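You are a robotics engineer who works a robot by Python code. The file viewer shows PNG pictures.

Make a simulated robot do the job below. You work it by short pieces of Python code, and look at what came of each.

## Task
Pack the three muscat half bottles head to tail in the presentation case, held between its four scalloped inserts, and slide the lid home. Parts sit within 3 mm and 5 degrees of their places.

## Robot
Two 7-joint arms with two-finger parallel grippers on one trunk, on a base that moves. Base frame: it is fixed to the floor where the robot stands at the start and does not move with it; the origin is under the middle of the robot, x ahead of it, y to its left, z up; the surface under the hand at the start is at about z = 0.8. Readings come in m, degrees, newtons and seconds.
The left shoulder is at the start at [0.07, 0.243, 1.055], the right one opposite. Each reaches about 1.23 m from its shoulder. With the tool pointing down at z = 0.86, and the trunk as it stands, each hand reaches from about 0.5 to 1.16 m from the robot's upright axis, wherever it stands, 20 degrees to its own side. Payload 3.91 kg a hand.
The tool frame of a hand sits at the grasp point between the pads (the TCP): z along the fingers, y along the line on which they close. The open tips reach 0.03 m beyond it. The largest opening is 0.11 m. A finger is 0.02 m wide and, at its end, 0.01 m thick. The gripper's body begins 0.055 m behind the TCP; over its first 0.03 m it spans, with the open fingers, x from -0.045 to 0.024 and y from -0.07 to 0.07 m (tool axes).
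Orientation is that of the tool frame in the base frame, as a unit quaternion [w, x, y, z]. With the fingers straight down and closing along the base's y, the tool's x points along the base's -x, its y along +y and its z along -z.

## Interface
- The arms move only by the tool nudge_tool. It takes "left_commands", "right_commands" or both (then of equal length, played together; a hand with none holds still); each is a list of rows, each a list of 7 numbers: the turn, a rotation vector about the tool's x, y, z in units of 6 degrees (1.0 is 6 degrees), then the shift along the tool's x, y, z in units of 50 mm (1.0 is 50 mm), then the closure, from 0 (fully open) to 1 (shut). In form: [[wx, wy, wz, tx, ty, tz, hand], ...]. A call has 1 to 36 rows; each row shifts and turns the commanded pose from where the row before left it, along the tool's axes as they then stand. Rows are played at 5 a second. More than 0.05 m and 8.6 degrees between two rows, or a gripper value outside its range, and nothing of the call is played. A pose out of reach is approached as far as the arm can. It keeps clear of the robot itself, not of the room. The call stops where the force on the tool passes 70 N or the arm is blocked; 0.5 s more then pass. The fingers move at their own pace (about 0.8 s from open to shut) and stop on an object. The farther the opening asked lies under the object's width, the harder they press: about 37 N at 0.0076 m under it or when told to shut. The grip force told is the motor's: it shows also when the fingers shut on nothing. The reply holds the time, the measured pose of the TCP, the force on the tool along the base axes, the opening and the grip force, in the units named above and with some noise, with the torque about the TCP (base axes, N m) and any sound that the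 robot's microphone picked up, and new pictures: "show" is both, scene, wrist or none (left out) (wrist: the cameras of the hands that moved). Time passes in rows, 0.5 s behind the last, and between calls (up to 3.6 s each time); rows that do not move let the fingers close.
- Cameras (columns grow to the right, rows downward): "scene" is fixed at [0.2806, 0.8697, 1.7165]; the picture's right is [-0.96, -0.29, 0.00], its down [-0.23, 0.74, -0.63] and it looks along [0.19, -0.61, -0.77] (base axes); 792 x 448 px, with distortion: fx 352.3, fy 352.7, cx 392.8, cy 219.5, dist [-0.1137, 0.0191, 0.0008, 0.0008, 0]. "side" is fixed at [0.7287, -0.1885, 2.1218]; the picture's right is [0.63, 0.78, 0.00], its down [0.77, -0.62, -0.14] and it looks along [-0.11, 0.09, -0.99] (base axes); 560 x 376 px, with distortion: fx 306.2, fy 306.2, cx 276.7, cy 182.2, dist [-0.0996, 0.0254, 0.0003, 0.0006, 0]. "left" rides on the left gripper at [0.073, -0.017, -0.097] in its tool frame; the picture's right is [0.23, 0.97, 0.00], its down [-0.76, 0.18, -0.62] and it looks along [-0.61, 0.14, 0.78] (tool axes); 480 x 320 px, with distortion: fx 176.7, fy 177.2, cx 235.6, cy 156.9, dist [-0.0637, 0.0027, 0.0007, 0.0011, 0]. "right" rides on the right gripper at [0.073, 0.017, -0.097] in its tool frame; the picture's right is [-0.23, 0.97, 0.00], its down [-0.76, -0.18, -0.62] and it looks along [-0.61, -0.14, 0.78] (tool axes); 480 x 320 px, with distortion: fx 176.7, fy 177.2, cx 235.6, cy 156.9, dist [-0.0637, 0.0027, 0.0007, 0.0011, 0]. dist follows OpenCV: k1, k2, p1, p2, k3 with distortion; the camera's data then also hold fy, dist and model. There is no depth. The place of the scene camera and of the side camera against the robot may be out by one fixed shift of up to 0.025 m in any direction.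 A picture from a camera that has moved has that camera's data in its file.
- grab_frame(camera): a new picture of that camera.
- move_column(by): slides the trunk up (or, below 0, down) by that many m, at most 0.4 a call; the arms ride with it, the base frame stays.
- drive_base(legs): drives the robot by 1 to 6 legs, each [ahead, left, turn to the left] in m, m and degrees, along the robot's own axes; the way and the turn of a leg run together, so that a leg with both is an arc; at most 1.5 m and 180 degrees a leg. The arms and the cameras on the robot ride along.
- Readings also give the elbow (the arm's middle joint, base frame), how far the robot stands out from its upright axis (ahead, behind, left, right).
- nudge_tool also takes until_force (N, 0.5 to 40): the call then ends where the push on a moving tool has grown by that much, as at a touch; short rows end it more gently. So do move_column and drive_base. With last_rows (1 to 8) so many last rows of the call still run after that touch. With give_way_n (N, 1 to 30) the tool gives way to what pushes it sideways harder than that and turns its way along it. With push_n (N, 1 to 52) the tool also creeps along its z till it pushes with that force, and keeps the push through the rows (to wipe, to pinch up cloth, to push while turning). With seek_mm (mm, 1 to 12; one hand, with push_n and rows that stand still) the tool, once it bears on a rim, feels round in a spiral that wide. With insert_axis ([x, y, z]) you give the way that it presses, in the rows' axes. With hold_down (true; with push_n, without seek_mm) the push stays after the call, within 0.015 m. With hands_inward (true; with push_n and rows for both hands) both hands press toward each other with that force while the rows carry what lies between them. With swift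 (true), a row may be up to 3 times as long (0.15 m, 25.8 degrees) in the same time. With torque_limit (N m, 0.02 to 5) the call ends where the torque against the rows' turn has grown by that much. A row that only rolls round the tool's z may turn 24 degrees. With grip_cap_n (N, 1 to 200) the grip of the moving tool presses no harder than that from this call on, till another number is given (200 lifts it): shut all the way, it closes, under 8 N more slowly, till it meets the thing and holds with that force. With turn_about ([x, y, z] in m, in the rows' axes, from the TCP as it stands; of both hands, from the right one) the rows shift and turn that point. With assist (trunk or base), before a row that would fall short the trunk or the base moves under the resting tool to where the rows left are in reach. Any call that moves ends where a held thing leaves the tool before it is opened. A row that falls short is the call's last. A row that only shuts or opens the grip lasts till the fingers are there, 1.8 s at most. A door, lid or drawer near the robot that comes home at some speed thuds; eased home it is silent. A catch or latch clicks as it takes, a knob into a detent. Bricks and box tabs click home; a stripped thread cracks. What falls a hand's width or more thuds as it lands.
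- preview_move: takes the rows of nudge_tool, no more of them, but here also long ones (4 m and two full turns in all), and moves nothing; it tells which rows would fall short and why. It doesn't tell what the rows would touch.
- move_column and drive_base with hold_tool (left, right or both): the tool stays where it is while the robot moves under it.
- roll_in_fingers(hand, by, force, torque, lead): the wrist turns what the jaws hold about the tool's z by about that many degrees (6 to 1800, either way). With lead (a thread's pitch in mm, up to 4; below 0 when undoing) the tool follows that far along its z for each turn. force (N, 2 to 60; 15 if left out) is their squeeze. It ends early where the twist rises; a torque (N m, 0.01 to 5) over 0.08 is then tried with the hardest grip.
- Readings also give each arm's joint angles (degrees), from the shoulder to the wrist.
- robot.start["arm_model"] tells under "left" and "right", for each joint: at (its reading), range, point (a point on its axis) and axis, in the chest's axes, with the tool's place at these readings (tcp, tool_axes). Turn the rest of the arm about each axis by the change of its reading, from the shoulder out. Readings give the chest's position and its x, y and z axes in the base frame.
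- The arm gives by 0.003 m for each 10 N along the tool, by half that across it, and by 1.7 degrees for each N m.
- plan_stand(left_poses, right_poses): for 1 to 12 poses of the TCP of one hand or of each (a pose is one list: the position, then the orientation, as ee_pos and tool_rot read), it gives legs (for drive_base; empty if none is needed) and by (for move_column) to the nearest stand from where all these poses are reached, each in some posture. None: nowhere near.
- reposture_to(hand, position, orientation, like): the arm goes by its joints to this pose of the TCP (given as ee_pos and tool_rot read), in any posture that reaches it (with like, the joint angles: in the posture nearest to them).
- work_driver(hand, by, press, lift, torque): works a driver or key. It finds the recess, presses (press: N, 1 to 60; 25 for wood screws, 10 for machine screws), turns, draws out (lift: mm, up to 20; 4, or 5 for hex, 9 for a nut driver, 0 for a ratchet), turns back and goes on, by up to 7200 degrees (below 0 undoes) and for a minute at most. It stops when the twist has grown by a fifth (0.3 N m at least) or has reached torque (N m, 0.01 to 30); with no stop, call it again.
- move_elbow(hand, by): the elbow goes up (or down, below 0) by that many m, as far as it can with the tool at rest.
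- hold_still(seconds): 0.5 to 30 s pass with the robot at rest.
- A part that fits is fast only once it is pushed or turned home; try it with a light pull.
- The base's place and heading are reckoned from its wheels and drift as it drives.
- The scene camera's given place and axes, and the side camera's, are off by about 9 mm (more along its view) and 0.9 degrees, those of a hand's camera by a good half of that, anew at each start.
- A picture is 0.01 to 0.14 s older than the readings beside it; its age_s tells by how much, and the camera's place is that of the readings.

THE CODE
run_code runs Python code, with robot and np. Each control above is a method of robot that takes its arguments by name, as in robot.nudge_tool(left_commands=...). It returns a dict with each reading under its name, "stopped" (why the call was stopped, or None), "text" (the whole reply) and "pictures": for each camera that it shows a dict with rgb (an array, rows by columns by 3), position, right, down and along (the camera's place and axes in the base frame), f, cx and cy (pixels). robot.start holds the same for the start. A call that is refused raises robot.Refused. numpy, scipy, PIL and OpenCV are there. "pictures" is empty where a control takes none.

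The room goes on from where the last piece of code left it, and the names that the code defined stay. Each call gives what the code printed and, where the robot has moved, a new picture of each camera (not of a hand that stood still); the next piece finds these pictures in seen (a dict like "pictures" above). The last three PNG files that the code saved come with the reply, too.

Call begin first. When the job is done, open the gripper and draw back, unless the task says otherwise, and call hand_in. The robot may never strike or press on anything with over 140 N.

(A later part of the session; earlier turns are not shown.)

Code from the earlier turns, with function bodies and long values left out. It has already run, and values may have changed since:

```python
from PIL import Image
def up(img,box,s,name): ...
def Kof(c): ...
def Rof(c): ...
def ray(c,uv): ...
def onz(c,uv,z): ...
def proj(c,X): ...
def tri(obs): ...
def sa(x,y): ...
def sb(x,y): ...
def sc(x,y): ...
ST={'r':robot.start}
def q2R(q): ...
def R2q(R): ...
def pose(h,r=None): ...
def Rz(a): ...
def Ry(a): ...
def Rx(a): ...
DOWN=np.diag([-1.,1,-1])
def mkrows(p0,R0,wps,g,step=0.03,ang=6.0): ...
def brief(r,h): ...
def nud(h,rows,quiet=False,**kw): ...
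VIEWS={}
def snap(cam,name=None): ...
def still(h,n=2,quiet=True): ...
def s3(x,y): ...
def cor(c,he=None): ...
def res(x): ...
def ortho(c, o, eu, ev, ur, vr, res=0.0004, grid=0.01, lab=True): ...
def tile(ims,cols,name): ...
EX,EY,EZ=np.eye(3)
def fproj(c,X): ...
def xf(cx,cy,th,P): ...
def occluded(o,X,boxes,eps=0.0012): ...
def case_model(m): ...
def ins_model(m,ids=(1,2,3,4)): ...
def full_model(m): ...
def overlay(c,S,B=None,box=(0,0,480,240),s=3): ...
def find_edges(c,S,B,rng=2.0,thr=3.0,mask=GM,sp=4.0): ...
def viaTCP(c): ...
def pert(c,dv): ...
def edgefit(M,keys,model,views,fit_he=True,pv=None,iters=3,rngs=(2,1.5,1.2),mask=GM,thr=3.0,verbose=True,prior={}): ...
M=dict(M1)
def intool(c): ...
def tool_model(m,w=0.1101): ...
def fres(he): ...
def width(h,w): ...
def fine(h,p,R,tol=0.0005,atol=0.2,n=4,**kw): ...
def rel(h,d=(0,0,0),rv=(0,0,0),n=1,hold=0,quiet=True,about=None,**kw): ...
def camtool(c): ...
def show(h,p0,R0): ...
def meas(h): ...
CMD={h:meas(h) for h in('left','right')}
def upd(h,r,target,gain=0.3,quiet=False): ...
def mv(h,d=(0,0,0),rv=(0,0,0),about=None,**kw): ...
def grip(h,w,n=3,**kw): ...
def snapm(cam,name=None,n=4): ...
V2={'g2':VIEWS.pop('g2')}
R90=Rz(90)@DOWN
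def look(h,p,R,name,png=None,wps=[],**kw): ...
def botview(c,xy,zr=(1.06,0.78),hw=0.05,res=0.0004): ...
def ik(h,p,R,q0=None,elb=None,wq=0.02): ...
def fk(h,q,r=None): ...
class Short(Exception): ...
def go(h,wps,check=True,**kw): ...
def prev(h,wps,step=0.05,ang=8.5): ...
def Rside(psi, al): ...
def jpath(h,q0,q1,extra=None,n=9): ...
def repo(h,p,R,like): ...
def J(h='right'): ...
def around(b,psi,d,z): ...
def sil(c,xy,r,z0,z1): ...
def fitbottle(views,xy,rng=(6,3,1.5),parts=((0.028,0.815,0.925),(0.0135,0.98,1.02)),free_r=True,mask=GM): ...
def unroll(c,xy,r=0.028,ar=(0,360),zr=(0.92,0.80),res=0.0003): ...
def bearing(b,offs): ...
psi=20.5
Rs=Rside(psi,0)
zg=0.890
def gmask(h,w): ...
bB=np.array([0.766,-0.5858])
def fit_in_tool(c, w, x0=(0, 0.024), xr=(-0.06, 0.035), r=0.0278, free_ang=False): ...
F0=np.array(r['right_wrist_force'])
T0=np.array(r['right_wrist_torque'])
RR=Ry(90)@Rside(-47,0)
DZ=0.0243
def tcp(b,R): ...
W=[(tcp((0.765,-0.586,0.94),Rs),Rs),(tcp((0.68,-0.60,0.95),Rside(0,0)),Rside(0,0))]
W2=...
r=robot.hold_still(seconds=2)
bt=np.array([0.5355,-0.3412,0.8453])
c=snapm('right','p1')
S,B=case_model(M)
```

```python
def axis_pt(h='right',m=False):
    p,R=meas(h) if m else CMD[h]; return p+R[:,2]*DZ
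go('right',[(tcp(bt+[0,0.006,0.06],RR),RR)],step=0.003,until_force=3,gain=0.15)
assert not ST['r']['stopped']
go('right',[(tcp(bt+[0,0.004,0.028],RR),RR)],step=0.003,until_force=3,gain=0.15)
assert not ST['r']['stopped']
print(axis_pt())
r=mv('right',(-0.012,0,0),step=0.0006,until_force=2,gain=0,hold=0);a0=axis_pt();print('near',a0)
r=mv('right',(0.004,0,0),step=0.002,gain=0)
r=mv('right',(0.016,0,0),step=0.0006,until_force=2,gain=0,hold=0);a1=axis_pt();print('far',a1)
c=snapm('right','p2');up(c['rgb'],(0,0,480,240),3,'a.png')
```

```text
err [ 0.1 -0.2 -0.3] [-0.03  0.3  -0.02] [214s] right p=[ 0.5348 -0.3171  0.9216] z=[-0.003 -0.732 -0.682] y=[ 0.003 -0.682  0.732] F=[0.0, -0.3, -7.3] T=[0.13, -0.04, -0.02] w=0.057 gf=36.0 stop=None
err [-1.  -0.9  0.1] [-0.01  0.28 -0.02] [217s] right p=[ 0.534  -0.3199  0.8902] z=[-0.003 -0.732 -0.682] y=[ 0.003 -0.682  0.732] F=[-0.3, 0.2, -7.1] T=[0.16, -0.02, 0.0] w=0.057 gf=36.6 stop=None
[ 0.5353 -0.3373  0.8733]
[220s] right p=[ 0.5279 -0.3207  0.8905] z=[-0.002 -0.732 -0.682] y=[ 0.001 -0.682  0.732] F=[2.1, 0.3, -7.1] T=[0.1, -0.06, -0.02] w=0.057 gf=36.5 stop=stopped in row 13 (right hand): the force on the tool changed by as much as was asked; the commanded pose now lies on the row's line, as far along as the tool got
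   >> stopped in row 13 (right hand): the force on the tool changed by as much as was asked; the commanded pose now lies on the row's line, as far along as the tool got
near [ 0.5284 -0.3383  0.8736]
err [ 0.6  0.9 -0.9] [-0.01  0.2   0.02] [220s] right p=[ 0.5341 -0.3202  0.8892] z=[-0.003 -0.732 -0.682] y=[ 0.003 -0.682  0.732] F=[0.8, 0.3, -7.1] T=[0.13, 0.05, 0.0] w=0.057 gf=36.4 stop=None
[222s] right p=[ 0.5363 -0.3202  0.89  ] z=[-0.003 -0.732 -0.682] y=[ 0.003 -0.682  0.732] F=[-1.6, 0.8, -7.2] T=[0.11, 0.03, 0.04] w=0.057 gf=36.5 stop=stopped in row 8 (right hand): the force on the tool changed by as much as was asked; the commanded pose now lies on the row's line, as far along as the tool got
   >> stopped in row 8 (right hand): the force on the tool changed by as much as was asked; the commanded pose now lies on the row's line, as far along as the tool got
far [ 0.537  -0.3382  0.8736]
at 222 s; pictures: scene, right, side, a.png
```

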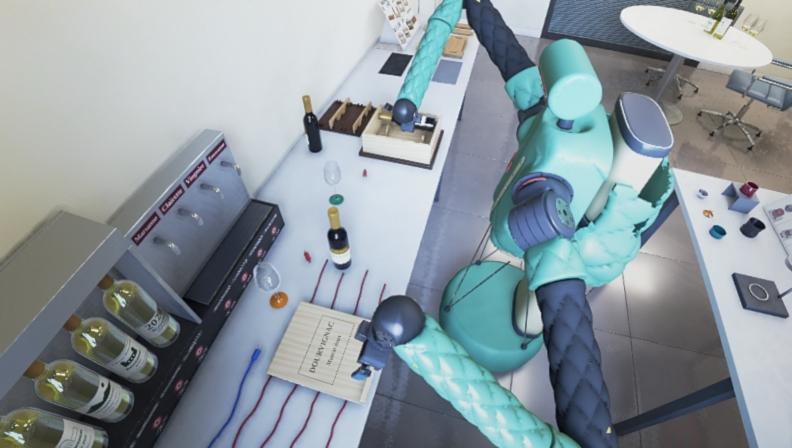

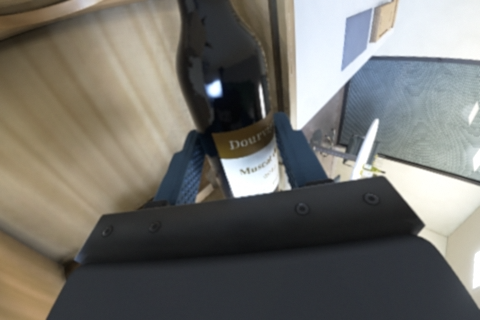

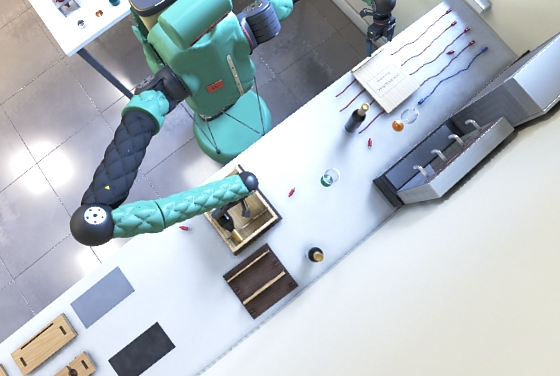

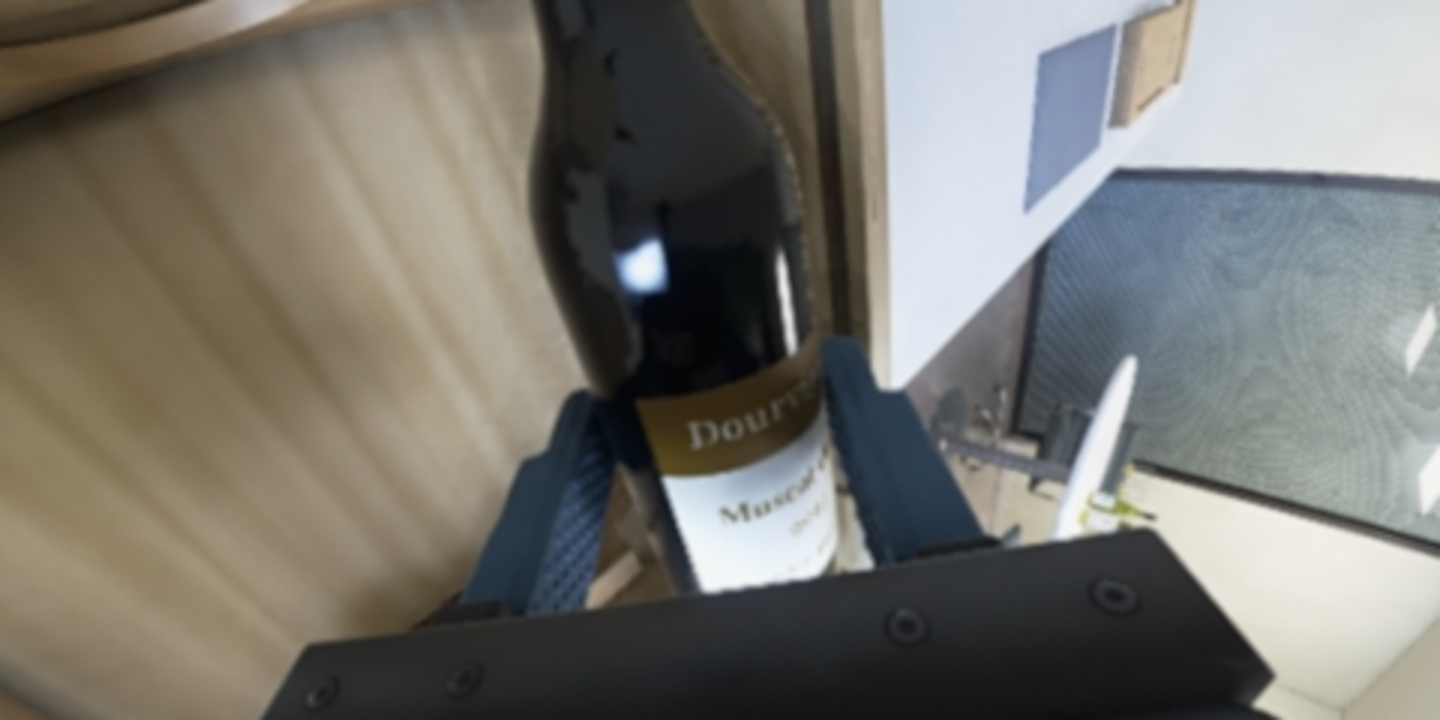

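```python
bt[0]=0.5327
go('right',[(tcp(bt+[0,0.003,0.024],RR),RR)],step=0.002,gain=0.3)
go('right',[(tcp(bt+[0,0.001,0.014],RR),RR)],step=0.001,until_force=2.5,gain=0.2)
if not ST['r']['stopped']:
    go('right',[(tcp(bt+[0,0.0003,0.007],RR),RR),(tcp(bt+[0,0,-0.004],RR),RR)],step=0.0006,until_force=2.5,gain=0.2,hold=0)
print(axis_pt()-bt)
r=robot.hold_still(seconds=1);ST['r']=r;brief(r,'right')
```

```text
err [-0.7  0.6  0.1] [-0.27 -0.36  0.02] [224s] right p=[ 0.532  -0.3204  0.8864] z=[ 0.007 -0.735 -0.678] y=[-0.005 -0.678  0.735] F=[0.7, 1.5, -6.8] T=[0.15, 0.03, 0.0] w=0.057 gf=35.8 stop=None
err [-0.8 -0.4 -0.4] [-0.03 -0.18  0.09] [226s] right p=[ 0.531  -0.3226  0.8755] z=[ 0.004 -0.732 -0.682] y=[-0.002 -0.682  0.732] F=[0.8, -0.3, -6.7] T=[0.14, 0.04, -0.02] w=0.057 gf=36.6 stop=None
[231s] right p=[ 0.5319 -0.3224  0.8648] z=[-0.002 -0.732 -0.682] y=[ 0.001 -0.682  0.732] F=[-0.3, -0.3, -5.0] T=[0.13, 0.07, -0.04] w=0.057 gf=36.8 stop=stopped in row 22 (right hand): the force on the tool changed by as much as was asked; the commanded pose now lies on the row's line, as far along as the tool got
   >> stopped in row 22 (right hand): the force on the tool changed by as much as was asked; the commanded pose now lies on the row's line, as far along as the tool got
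[-0.0003  0.0005  0.0029]
[232s] right p=[ 0.5319 -0.3224  0.8647] z=[ 0.001 -0.732 -0.682] y=[ 0.002 -0.682  0.732] F=[0.2, -0.4, -5.6] T=[0.07, 0.08, 0.01] w=0.057 gf=36.3 stop=None
at 232 s; pictures: scene, right, side
```

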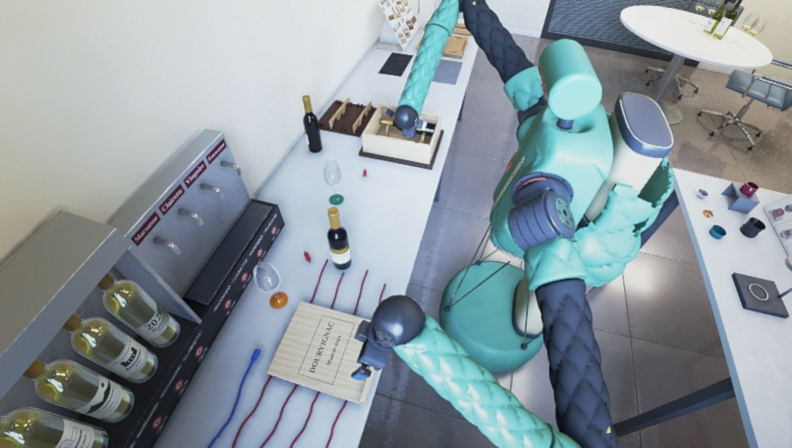

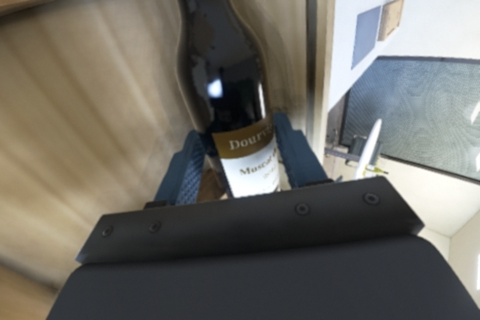

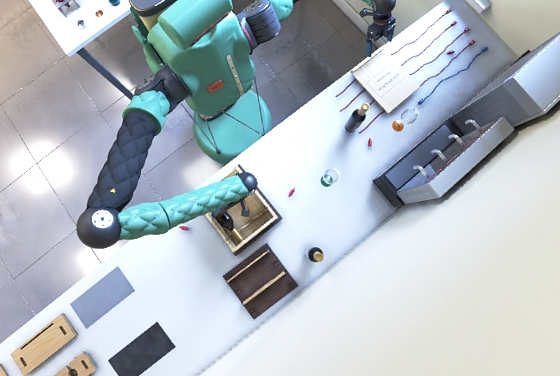

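```python
def hs(h='right',s=1):
    r=robot.hold_still(seconds=s);ST['r']=r;brief(r,h);return np.array(r[h+'_wrist_force']),np.array(r[h+'_wrist_torque'])
mv('right',(0,0,-0.0008),step=0.0004,gain=0,hold=0,quiet=True);F,T=hs()
if F[2]<-2.5: mv('right',(0,0,-0.0006),step=0.0003,gain=0,hold=0,quiet=True);F,T=hs()
```

```text
[234s] right p=[ 0.5318 -0.3222  0.8647] z=[ 0.    -0.732 -0.682] y=[ 0.    -0.682  0.732] F=[0.1, -0.9, -3.9] T=[0.05, 0.12, 0.0] w=0.057 gf=36.4 stop=None
[235s] right p=[ 0.5317 -0.3221  0.8645] z=[-0.001 -0.735 -0.678] y=[-0.002 -0.678  0.735] F=[1.3, -2.1, 0.3] T=[0.0, 0.1, 0.0] w=0.057 gf=36.8 stop=None
at 235 s; pictures: scene, side
```

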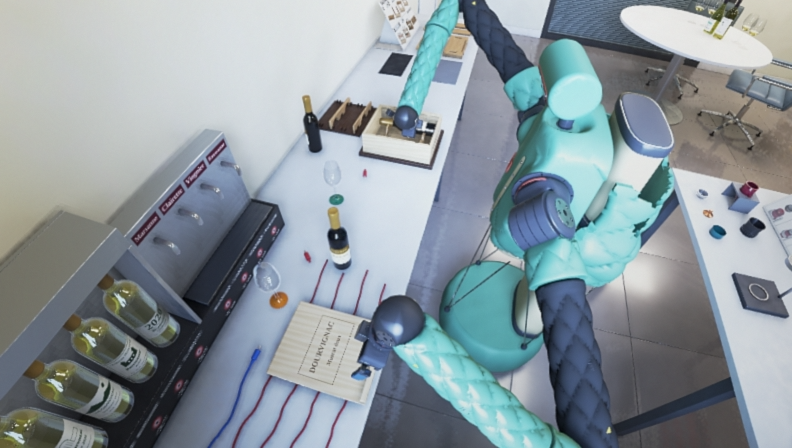

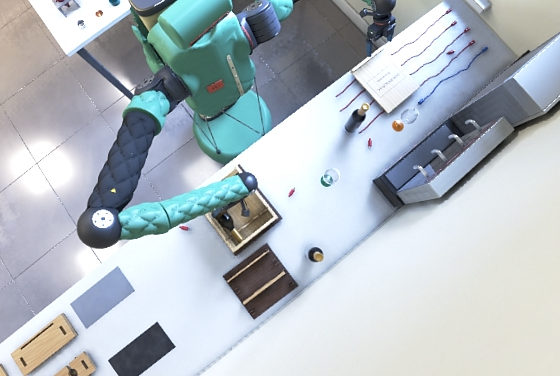

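```python
grip('right',0.061,n=4);hs()
c=snapm('right','p3');fit_in_tool(c,0.061)
mv('right',-RR[:,2]*0.012,step=0.002,until_force=6,gain=0.2)
assert not ST['r']['stopped']
mv('right',-RR[:,2]*0.025+[0,0,0.012],step=0.004,until_force=5)
assert not ST['r']['stopped']
mv('right',(0,0,0.10),step=0.015)
grip('right',0.11)
R180=Rz(180)@DOWN
c=look('right',(0.62,-0.30,1.02),Rz(135)@DOWN,'k4');J()
c=look('right',(0.57,-0.31,1.02),R90,'k5','a.png');J()
```

```text
err [-0.9  0.4  0.9] [-0.18  0.01  0.02] [238s] right p=[ 0.532  -0.3224  0.8646] z=[ 0.    -0.735 -0.678] y=[ 0.    -0.678  0.735] F=[-0.3, 0.6, -0.5] T=[-0.03, 0.0, -0.01] w=0.0611 gf=0.0 stop=None
[239s] right p=[ 0.532  -0.3224  0.8647] z=[ 0.    -0.735 -0.678] y=[ 0.    -0.678  0.735] F=[-0.2, 0.6, 0.8] T=[0.01, 0.01, -0.04] w=0.0611 gf=0.1 stop=None
bottle [0.0002 0.0257 0.0278] n [26] med 0.36
err [-0.1  0.1 -1.1] [-0.17  0.01  0.05] [240s] right p=[ 0.5316 -0.3142  0.8708] z=[ 0.    -0.735 -0.678] y=[ 0.    -0.678  0.735] F=[0.6, 0.2, -0.4] T=[0.02, 0.02, 0.0] w=0.0611 gf=0.1 stop=None
err [ 0.3 -1.5  0.7] [-0.15  0.03  0.02] [243s] right p=[ 0.5313 -0.2969  0.9018] z=[ 0.    -0.735 -0.678] y=[ 0.    -0.678  0.735] F=[0.0, 0.7, -0.4] T=[-0.02, 0.01, -0.02] w=0.0611 gf=0.0 stop=None
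err [-0.3 -0.3  0.1] [-0.12  0.1   0.08] [244s] right p=[ 0.5314 -0.2956  1.0015] z=[-0.001 -0.735 -0.678] y=[ 0.003 -0.678  0.735] F=[0.2, -0.1, 0.6] T=[0.03, -0.01, 0.02] w=0.0611 gf=0.1 stop=None
err [-0.5  0.7  0.7] [ 0.36 -0.16  0.09] [246s] right p=[ 0.5309 -0.2954  1.0019] z=[ 0.004 -0.729 -0.685] y=[ 0.    -0.685  0.729] F=[0.6, 0.2, 0.1] T=[0.01, -0.01, -0.02] w=0.1105 gf=0.0 stop=None
err [ 0.4 -0.7  1.5] [ 0.14 -0.31 -0.18] [249s] right p=[ 0.6206 -0.301   1.0222] z=[ 0.005  0.002 -1.   ] y=[-0.709 -0.705 -0.005] F=[0.1, 0.4, -0.9] T=[0.0, 0.03, 0.01] w=0.1105 gf=0.1 stop=None
[-40.5, 122.8, 49.5, 122.3, 112.5, -80.0, -80.9] [0.2935, -0.6822, 1.2826]
err [ 0.1 -0.4 -1. ] [ 0.19 -0.2  -0.01] [251s] right p=[ 0.5698 -0.3106  1.0195] z=[ 0.003  0.003 -1.   ] y=[-1.     0.    -0.003] F=[-0.8, 0.5, -0.1] T=[-0.03, -0.02, 0.02] w=0.1105 gf=0.1 stop=None
[-32.8, 120.2, 43.1, 128.3, 113.4, -79.0, -34.8] [0.2517, -0.6985, 1.2913]
at 251 s; pictures: scene, right, side, a.png
```

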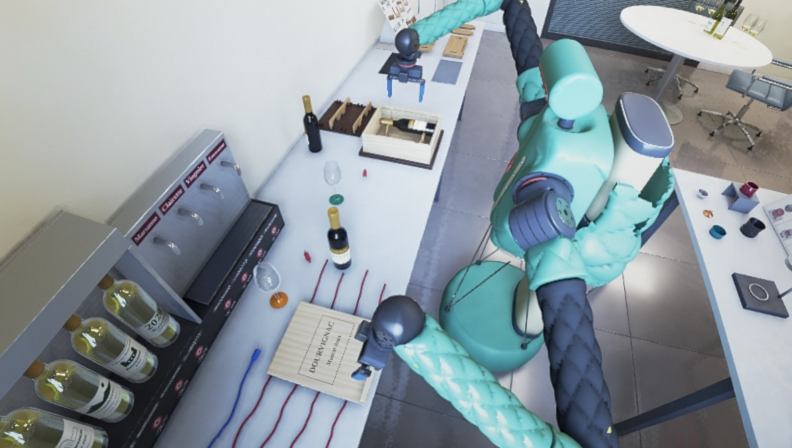

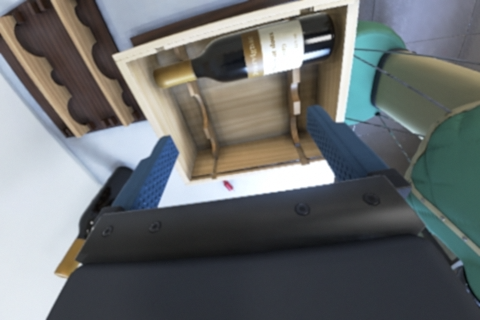

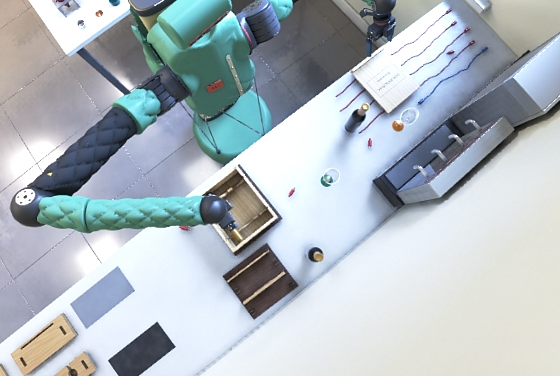

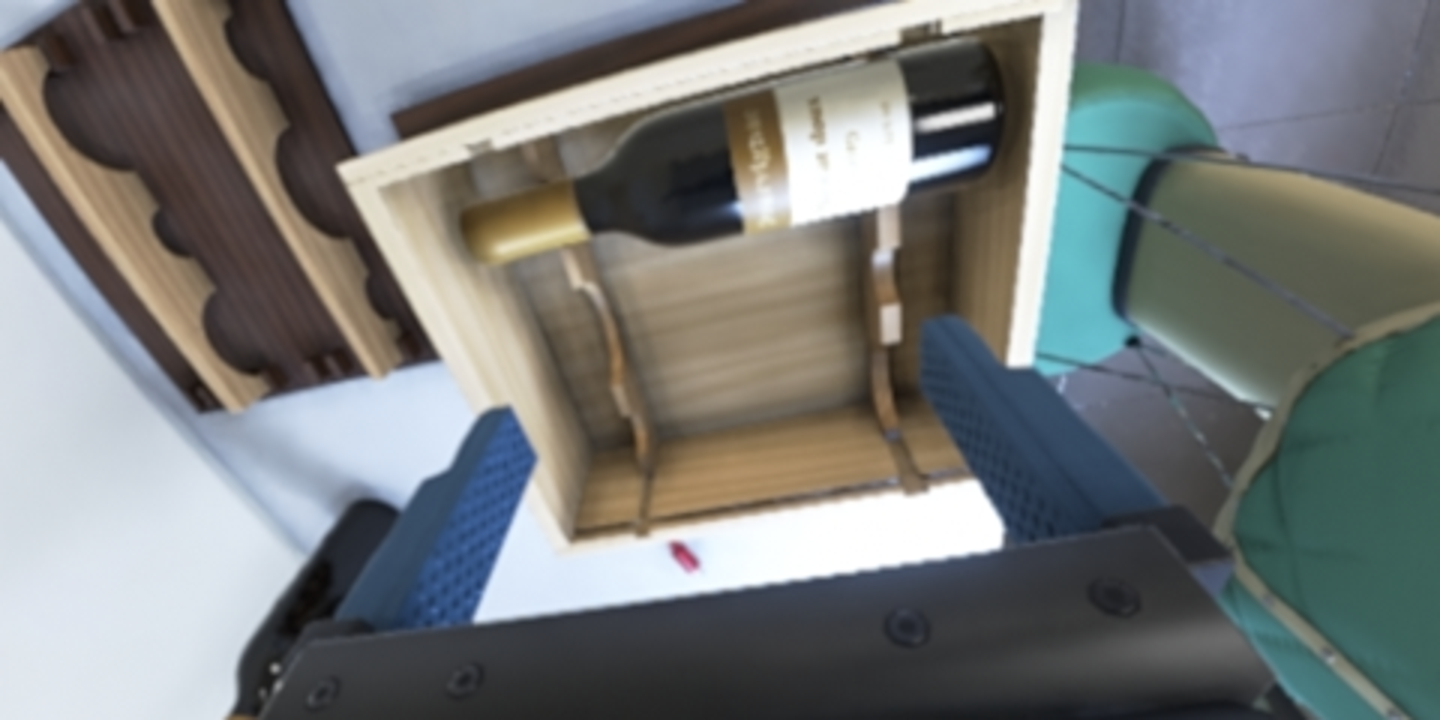

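```python
ortho(V2['k5'],(0,0,0.847),EX,EY,(0.42,0.71),(-0.29,-0.39),0.0002).save('a.png')
x=fitbottle([VIEWS[v] for v in('v3','v4','v8')]+[V2[v] for v in('a2','b1','b3','b0')],(0.900,-0.140),rng=(3,2,1.5),free_r=False,parts=((0.0278,0.815,0.925),(0.0134,0.98,1.02)));bA=x[:2]
c=look('right',(0.88,-0.26,1.10),Rz(80)@DOWN,'c1',wps=[((0.7,-0.3,1.12),Rz(80)@DOWN)]);J()
c=look('right',(0.82,-0.16,1.10),Rz(0)@DOWN,'c2');J()
x=fitbottle([V2[v] for v in('c1','c2')],bA,rng=(3,2,1.5),free_r=False,parts=((0.0278,0.815,0.925),(0.0134,0.98,1.02)))
tile([unroll(c,bA,ar=(220,400)) for c in(V2['c1'],VIEWS['v9'],V2['g2'])],3,'b.png')
tile([botview(V2[v],bA) for v in('c1','c2')],2,'c.png')
```

```text
bottle [ 0.8998 -0.1404  0.0278  0.0134] n [26, 34, 34, 38, 26, 35, 22] med 0.68
err [-1.6  0.4  0.6] [ 0.27 -0.16  0.16] [254s] right p=[ 0.878  -0.2602  1.1005] z=[ 0.002  0.004 -1.   ] y=[-0.985  0.17  -0.001] F=[0.0, -0.3, 1.2] T=[-0.01, 0.0, -0.02] w=0.1105 gf=0.2 stop=None
[-50.1, 146.1, 51.2, 81.8, 124.1, -82.2, -45.7] [0.4391, -0.5213, 1.3365]
err [-0.6 -0.5 -0.1] [-0.09  0.29 -0.25] [257s] right p=[ 0.8194 -0.1612  1.0996] z=[-0.006  0.    -1.   ] y=[ 0.006  1.    -0.   ] F=[-0.4, -0.8, 0.5] T=[-0.02, -0.02, -0.01] w=0.1105 gf=0.0 stop=None
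[-53.6, 146.3, 62.5, 90.8, 119.6, -85.0, 48.7] [0.4555, -0.5167, 1.3232]
bottle [ 0.8996 -0.1429  0.0278  0.0134] n [18, 20] med 0.22
at 257 s; pictures: scene, right, side, a.png, b.png, c.png
```

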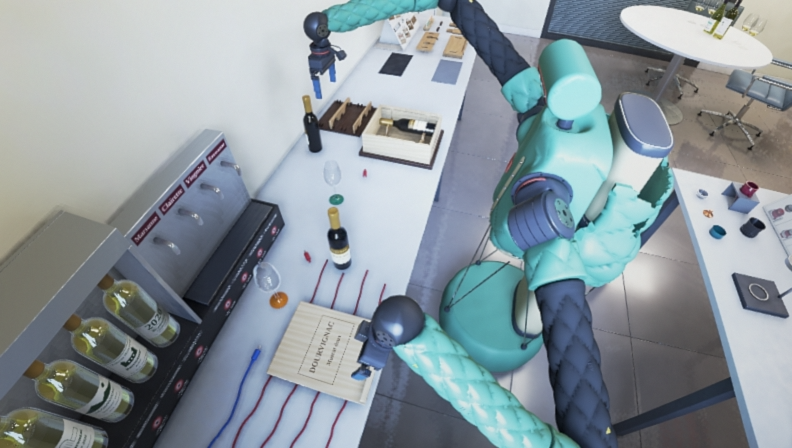

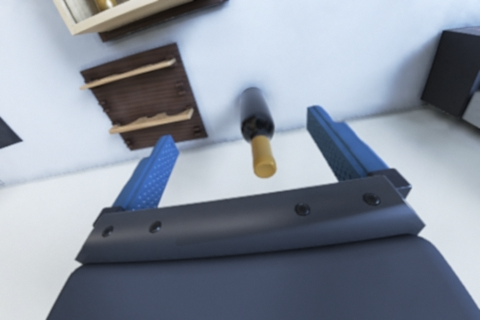

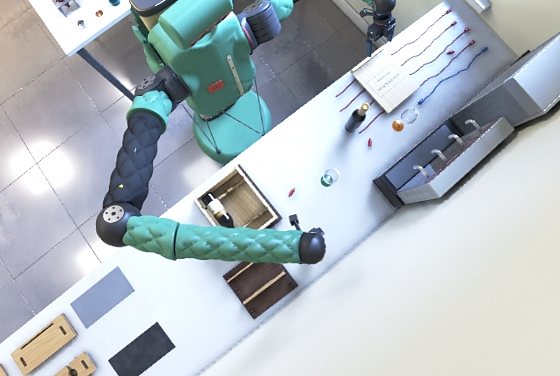

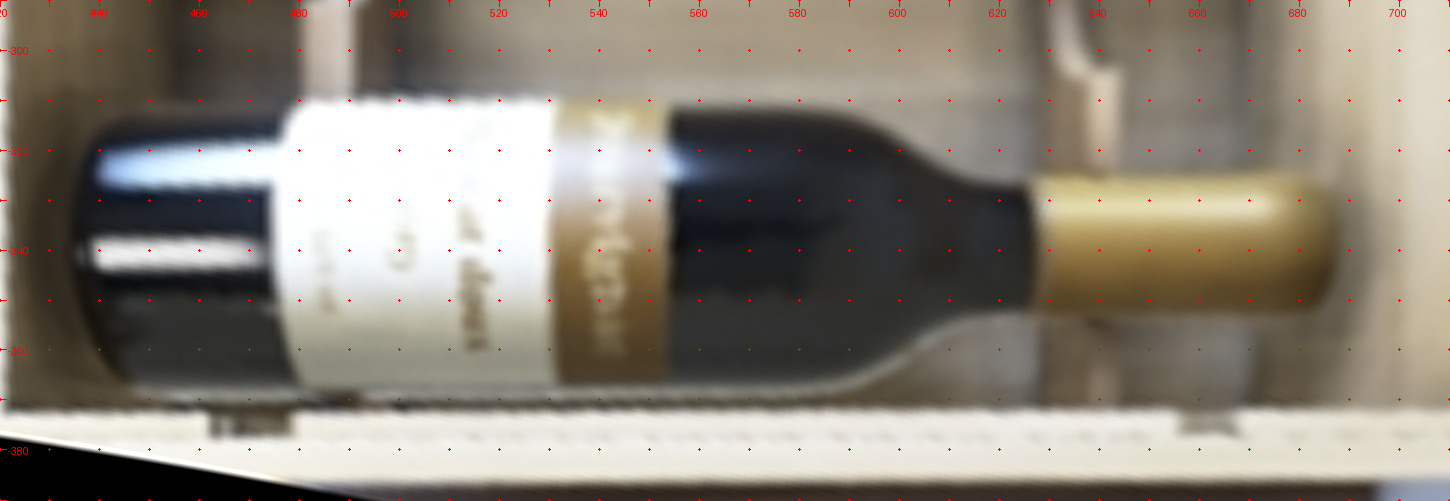

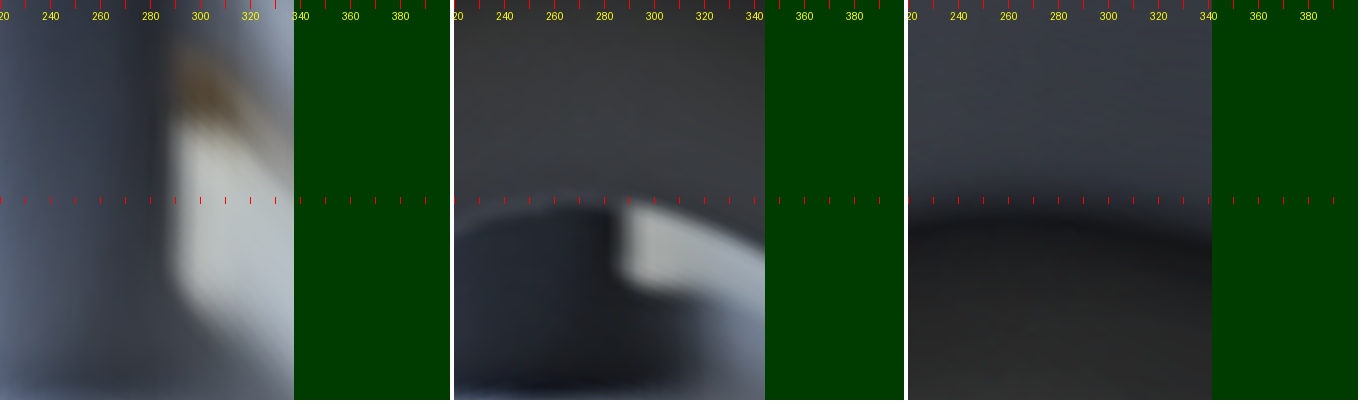

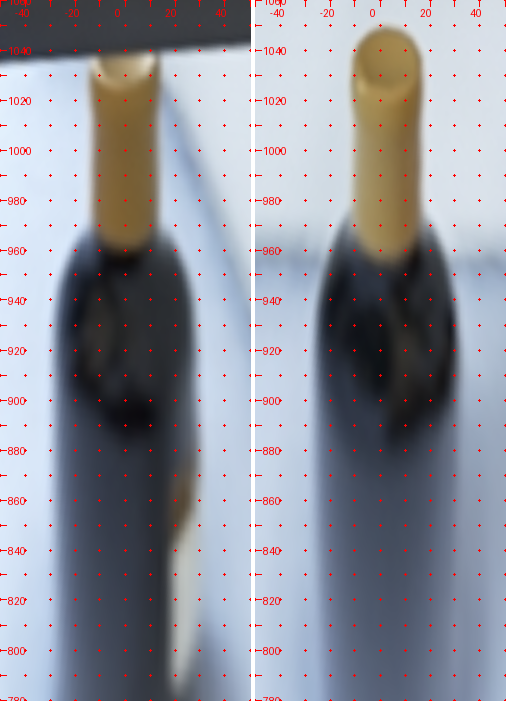

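```python
bA=np.array([0.8996,-0.1425]);Rt=Rz(-45)@DOWN
grip('right',0.06)
go('right',[((*bA,1.10),Rt)],step=0.02);J()
go('right',[((*bA,1.08),Rt)],step=0.01)
c=snapm('right','c3');m60=gmask('right',0.06)
x=fitbottle([c],bA,rng=(3,2,1.5),free_r=False,parts=((0.0278,0.815,0.925),(0.0134,0.98,1.02)),mask=m60)
up(c['rgb'],(120,0,360,220),4,'a.png')
go('right',[((*bA,1.015),Rt)],step=0.005,until_force=3)
assert not ST['r']['stopped']
c=snapm('right','c4')
x=fitbottle([c],bA,rng=(3,2,1.5),free_r=False,parts=((0.0278,0.815,0.925),(0.0134,0.98,1.02)),mask=m60)
up(c['rgb'],(120,0,360,220),4,'b.png')
```

```text
err [ 0.3 -0.1 -0.3] [-0.2  -0.13 -0.2 ] [258s] right p=[ 0.8197 -0.1602  1.0999] z=[-0.    -0.004 -1.   ] y=[ 0.006  1.    -0.004] F=[-0.5, -0.4, 0.0] T=[-0.02, 0.01, -0.01] w=0.0604 gf=0.0 stop=None
!! far from target
err [-41.4  -9.9   0.1] [ 0.13 -0.14 22.62] [260s] right p=[ 0.8575 -0.152   1.1003] z=[ 0.003  0.004 -1.   ] y=[0.381 0.925 0.004] F=[-0.4, 0.3, 0.5] T=[-0.01, 0.04, -0.02] w=0.0604 gf=0.0 stop=None
   >> right hand out of reach, approached as far as the arm can: row 5 (row 5: joint 1, 2 at its end (1 is at the shoulder); short by 0.012 m and 6.0 degrees)
Traceback (most recent call last):
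  File "code47", line 4, in <module>
    go('right',[((*bA,1.10),Rt)],step=0.02);J()
    ~~^^^^^^^^^^^^^^^^^^^^^^^^^^^^^^^^^^^^^
  File "code33", line 17, in go
    if 'out of reach' in r['text']: raise Short(r['text'].split('\n')[-1])
                                    ^^^^^^^^^^^^^^^^^^^^^^^^^^^^^^^^^^^^^^
Short: chest axes: [[1.0, -0.0001, -0.006], [0.0001, 1.0, -0.0027], [0.006, 0.0027, 1.0]]
at 260 s; pictures: scene, right, side
```

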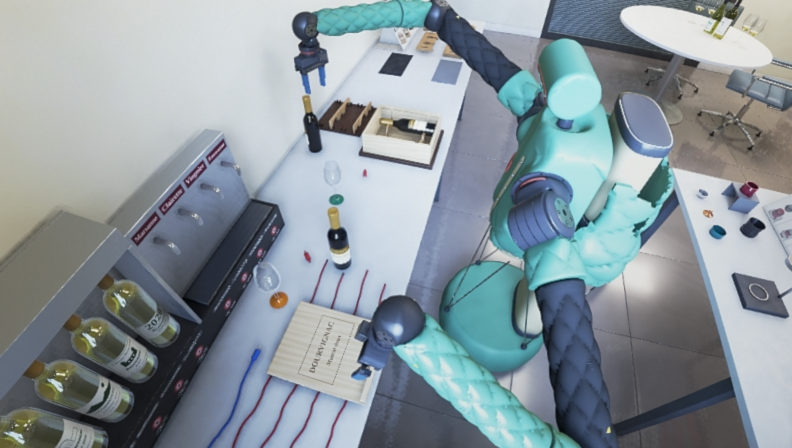

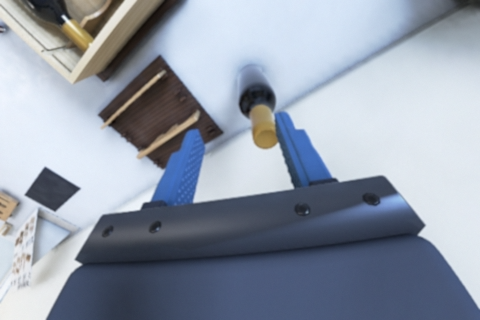

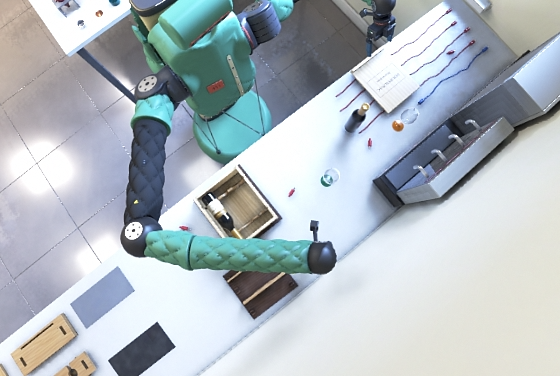

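```python
J();q=ST['r']['right_joint angles']
bC=np.array([0.585,0.345])
for nm,p,R in[('A',(*bA,1.015),Rz(-45)@DOWN),('A up',(*bA,1.135),Rz(-45)@DOWN),('A lean',(*bA,1.015),Rz(30)@Ry(-25)@DOWN),('A lean up',(*bA,1.135),Rz(30)@Ry(-25)@DOWN),('C',(*bC,1.015),DOWN),('C up',(*bC,1.135),DOWN),('stage',(0.766,-0.586,1.015),Rz(100)@DOWN),('stage2',(0.6,-0.58,1.015),Rz(100)@DOWN)]:
    print(nm,'cur ',*ik('right',np.array(p),R,q,1.3))
    print(nm,'alt ',*ik('right',np.array(p),R,[130,30,-120,90,120,-85,50],1.35))
ql=ST['r']['left_joint angles']
for nm,p,R in[('A',(*bA,1.015),DOWN),('C',(*bC,1.015),DOWN),('C up',(*bC,1.135),DOWN),('mid',(0.6,-0.05,1.135),DOWN),('stage2',(0.6,-0.55,1.135),DOWN),('stage2',(0.6,-0.55,1.015),DOWN)]:
    print('left',nm,*ik('left',np.array(p),R,[130,30,-120,90,120,-85,50],1.35))
```

```text
[-65.9, 146.2, 79.0, 84.7, 109.4, -94.1, 72.1] [0.5027, -0.515, 1.2422]
A cur  [-65. 146.  67.  86. 111. -80.  91.] 4.06 [ 0.5  -0.51  1.25] [ 0.86 -0.17  1.21]
A alt  [ 127.   20. -138.   79.  134.  -70.   80.] 0.0 [ 0.49 -0.4   1.35] [ 0.9  -0.14  1.21]
A up cur  [-65. 146.  79.  81. 110. -92.  91.] 4.35 [ 0.49 -0.51  1.25] [ 0.86 -0.18  1.32]
A up alt  [ 127.   23. -125.   73.  128.  -85.   82.] 0.0 [ 0.48 -0.42  1.35] [ 0.9  -0.14  1.33]
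A lean cur  [-58. 146.  56.  92. 108. -52.  20.] 0.0 [ 0.47 -0.51  1.29] [ 0.83 -0.18  1.19]
A lean alt  [ 130.   29. -136.   92.  119.  -44.   16.] 0.0 [ 0.46 -0.47  1.35] [ 0.83 -0.18  1.19]
A lean up cur  [-57. 145.  67.  87. 109. -65.  18.] 0.0 [ 0.46 -0.52  1.3 ] [ 0.83 -0.18  1.31]
A lean up alt  [ 130.   32. -124.   87.  118.  -58.   15.] 0.0 [ 0.44 -0.5   1.35] [ 0.83 -0.18  1.31]
C cur  [-65. 146.  82. 125. 108. -56.  89.] 30.94 [ 0.49 -0.51  1.25] [ 0.55 -0.01  1.21]
C alt  [ 124.   -8. -109.   89.  127.  -71.   85.] 0.0 [ 0.51 -0.13  1.35] [0.59 0.35 1.21]
C up cur  [-65. 146.  90. 121. 114. -62.  88.] 30.73 [ 0.49 -0.51  1.26] [ 0.54 -0.01  1.29]
C up alt  [123.  -5. -97.  84. 124. -85.  85.] 0.0 [ 0.52 -0.15  1.35] [0.59 0.35 1.33]
stage cur  [-36. 125.  26.  89. 119. -77. -86.] 0.0 [ 0.28 -0.67  1.3 ] [ 0.77 -0.59  1.21]
stage alt  [ 140.   59. -146.   89.  114.  -81.  -84.] 0.0 [ 0.28 -0.69  1.27] [ 0.77 -0.59  1.21]
stage2 cur  [ -6. 117.   3. 111. 114. -77. -80.] 0.0 [ 0.13 -0.72  1.3 ] [ 0.6  -0.58  1.21]
stage2 alt  [ 156.   80. -146.  111.  102.  -96.  -74.] 0.03 [ 0.14 -0.77  1.15] [ 0.6  -0.58  1.21]
left A [ 126.  -10. -146.   62.  157.  -69.   37.] 0.0 [0.51 0.14 1.35] [ 0.9  -0.14  1.21]
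left C [ 152.   57. -146.  125.  115.  -75.   49.] 0.0 [0.24 0.69 1.32] [0.58 0.34 1.21]
left C up [ 158.   55. -142.  119.  124.  -85.   45.] 0.0 [0.21 0.68 1.35] [0.58 0.35 1.33]
left mid [ 126.   24. -101.  109.  123.  -85.   80.] 0.0 [0.48 0.44 1.35] [ 0.6  -0.05  1.33]
left stage2 [116. -22. -90.  61. 116. -87.  84.] 6.01 [0.5  0.01 1.28] [ 0.59 -0.48  1.32]
left stage2 [105. -22. -90.  66. 105. -85.  88.] 5.41 [0.54 0.01 1.19] [ 0.59 -0.49  1.2 ]
at 260 s; pictures: none, as the robot has not moved
```

```python
go('right',[((0.80,-0.25,1.13),DOWN),((0.70,-0.55,1.10),DOWN)]);J()
q1=ik('right',np.array((0.70,-0.55,1.10)),DOWN,[140,59,-140,89,114,-85,20],1.27);print(q1)
jpath('right',ST['r']['right_joint angles'],q1[0])
```

```text
err [-2.4 -1.5 -2.2] [ 0.19 -0.18 -0.08] [264s] right p=[ 0.6977 -0.551   1.098 ] z=[ 0.004  0.004 -1.   ] y=[-0.     1.     0.004] F=[0.2, 1.0, -0.6] T=[-0.01, 0.0, -0.02] w=0.0604 gf=0.0 stop=None
[-41.4, 111.1, 54.7, 98.8, 107.4, -97.9, 26.1] [0.2338, -0.7362, 1.2083]
(array([ 149.,   63., -142.,   97.,  113.,  -91.,   23.]), 0.0, array([ 0.23, -0.71,  1.27]), array([ 0.7 , -0.55,  1.29]))
0.0 [ 0.69 -0.55  1.11] z [ 0.01  0.   -1.  ] x [-1.    0.   -0.01] elb [ 0.23 -0.73  1.21]
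0.12 [ 0.63 -0.65  1.1 ] z [ 0.03  0.04 -1.  ] x [-0.99  0.16 -0.03] elb [ 0.14 -0.76  1.2 ]
0.25 [ 0.59 -0.7   1.06] z [ 0.05  0.15 -0.99] x [-0.97  0.26 -0.01] elb [ 0.09 -0.77  1.15]
0.38 [ 0.59 -0.71  1.  ] z [ 0.05  0.27 -0.96] x [-0.96  0.27  0.02] elb [ 0.09 -0.78  1.09]
0.5 [ 0.62 -0.66  0.96] z [ 0.03  0.36 -0.93] x [-0.98  0.2   0.04] elb [ 0.12 -0.78  1.05]
0.62 [ 0.66 -0.6   0.96] z [-0.01  0.38 -0.93] x [-1.    0.09  0.04] elb [ 0.18 -0.77  1.05]
0.75 [ 0.7  -0.54  0.98] z [-0.04  0.31 -0.95] x [-1.   -0.01  0.03] elb [ 0.24 -0.75  1.09]
0.88 [ 0.71 -0.52  1.03] z [-0.03  0.17 -0.99] x [-1.   -0.05  0.02] elb [ 0.26 -0.73  1.17]
1.0 [ 0.7  -0.55  1.11] z [ 0.01 -0.01 -1.  ] x [-1.    0.01 -0.01] elb [ 0.23 -0.71  1.27]
at 264 s; pictures: scene, right, side
```

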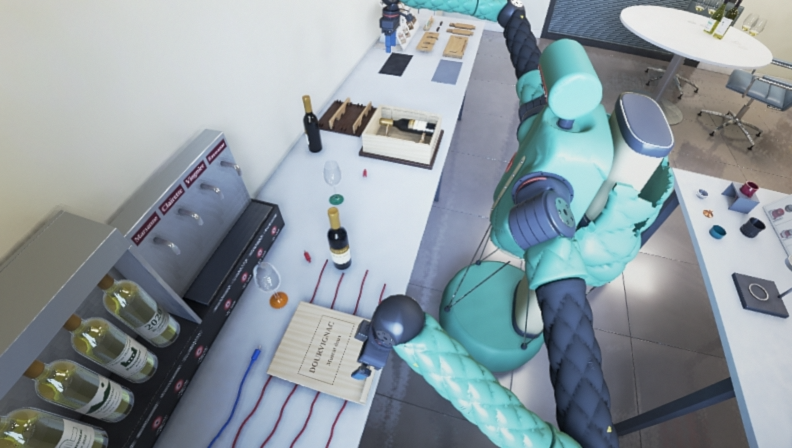

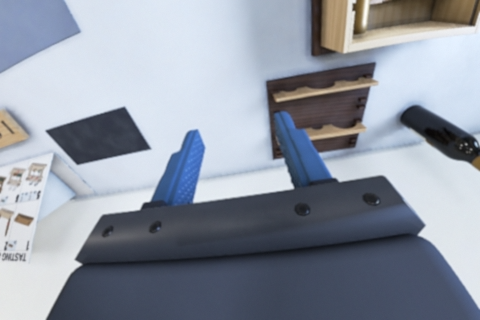

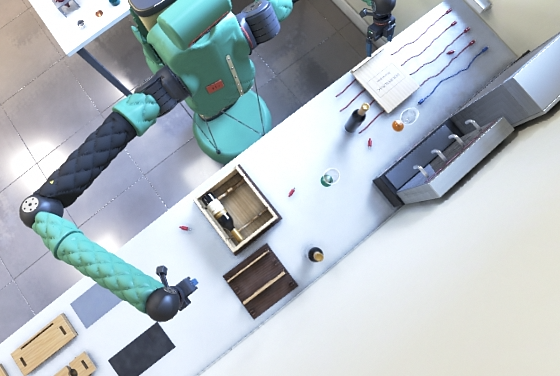

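```python
repo('right',(0.70,-0.55,1.10),DOWN,q1[0])
r=prev('right',[((0.82,-0.25,1.11),DOWN),((*bA,1.10),Rt),((*bA,1.015),Rt),((*bA,1.135),Rt),((0.766,-0.586,1.135),Rz(106)@DOWN),((0.766,-0.586,1.015),None)])
```

```text
err [ 1.6  0.4 -0.8] [0.16 0.12 0.22] [276s] right p=[ 0.7006 -0.5501  1.0992] z=[-0.002  0.002 -1.   ] y=[-0.004  1.     0.002] F=[0.1, -1.1, -0.1] T=[0.0, 0.03, 0.04] w=0.0604 gf=0.1 stop=None
[144.9, 66.3, -134.4, 98.3, 110.4, -94.7, 24.5] [0.2281, -0.7264, 1.2373]
30 every row is in reach
at 276 s; pictures: scene, side
```

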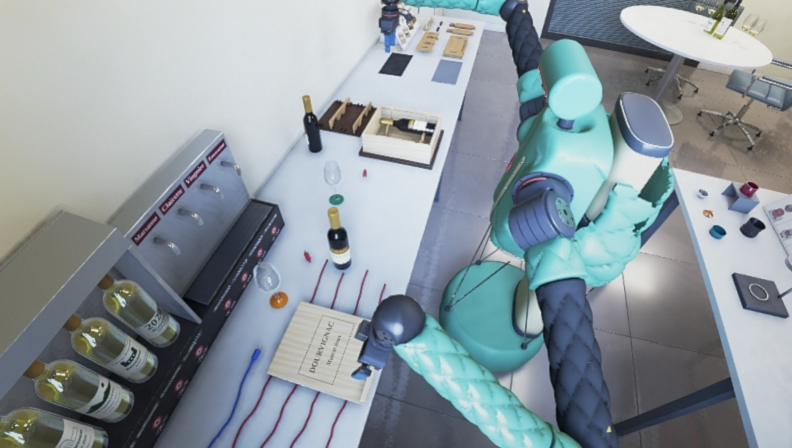

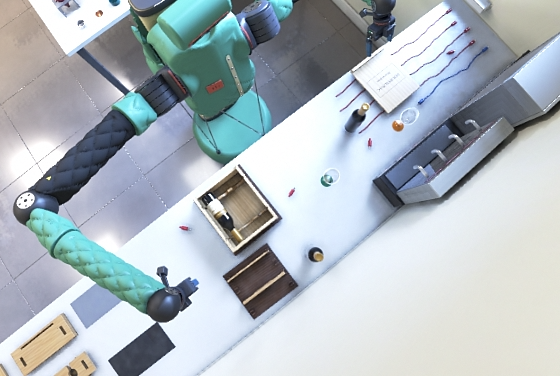

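```python
go('right',[((0.82,-0.25,1.11),DOWN),((*bA,1.10),Rt)],step=0.025);J()
go('right',[((*bA,1.08),Rt)],step=0.01)
c=snapm('right','c3');m60=gmask('right',0.06)
BP=((0.0278,0.815,0.925),(0.0134,0.98,1.02))
x=fitbottle([c],bA,rng=(3,2,1.5),free_r=False,parts=BP,mask=m60)
up(c['rgb'],(120,0,360,220),4,'a.png')
go('right',[((*bA,1.015),Rt)],step=0.005,until_force=3)
assert not ST['r']['stopped']
c=snapm('right','c4')
x=fitbottle([c],bA,rng=(3,2,1.5),free_r=False,parts=BP,mask=m60)
up(c['rgb'],(120,0,360,220),4,'b.png');J()
```

```text
err [ 0.   0.8 -1.4] [-0.31  0.07 -0.22] [281s] right p=[ 0.899  -0.1427  1.0984] z=[-0.002 -0.006 -1.   ] y=[ 0.709  0.705 -0.006] F=[0.2, -0.4, -0.1] T=[-0.01, 0.02, -0.01] w=0.0604 gf=0.1 stop=None
[126.1, 24.6, -124.5, 76.8, 125.4, -82.6, 85.0] [0.4917, -0.4406, 1.3384]
err [-0.6 -1.5 -0.8] [-0.36  0.07 -0.19] [282s] right p=[ 0.8985 -0.1443  1.0799] z=[-0.002 -0.006 -1.   ] y=[ 0.709  0.705 -0.006] F=[0.2, -0.1, 0.1] T=[0.01, -0.01, -0.02] w=0.0604 gf=0.0 stop=None
bottle [ 0.8999 -0.1459  0.0278  0.0134] n [10] med 0.29
err [0.8 0.  0.3] [ 0.17 -0.21 -0.21] [285s] right p=[ 0.9001 -0.1423  1.0161] z=[ 0.003  0.003 -1.   ] y=[0.709 0.705 0.004] F=[-0.3, -1.2, 0.5] T=[-0.01, -0.01, 0.01] w=0.0604 gf=0.1 stop=None
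bottle [ 0.8992 -0.144   0.0278  0.0134] n [23] med 0.37
[120.0, 27.1, -122.0, 80.8, 119.3, -78.4, 88.4] [0.5097, -0.4611, 1.2863]
at 285 s; pictures: scene, right, side, a.png, b.png
```

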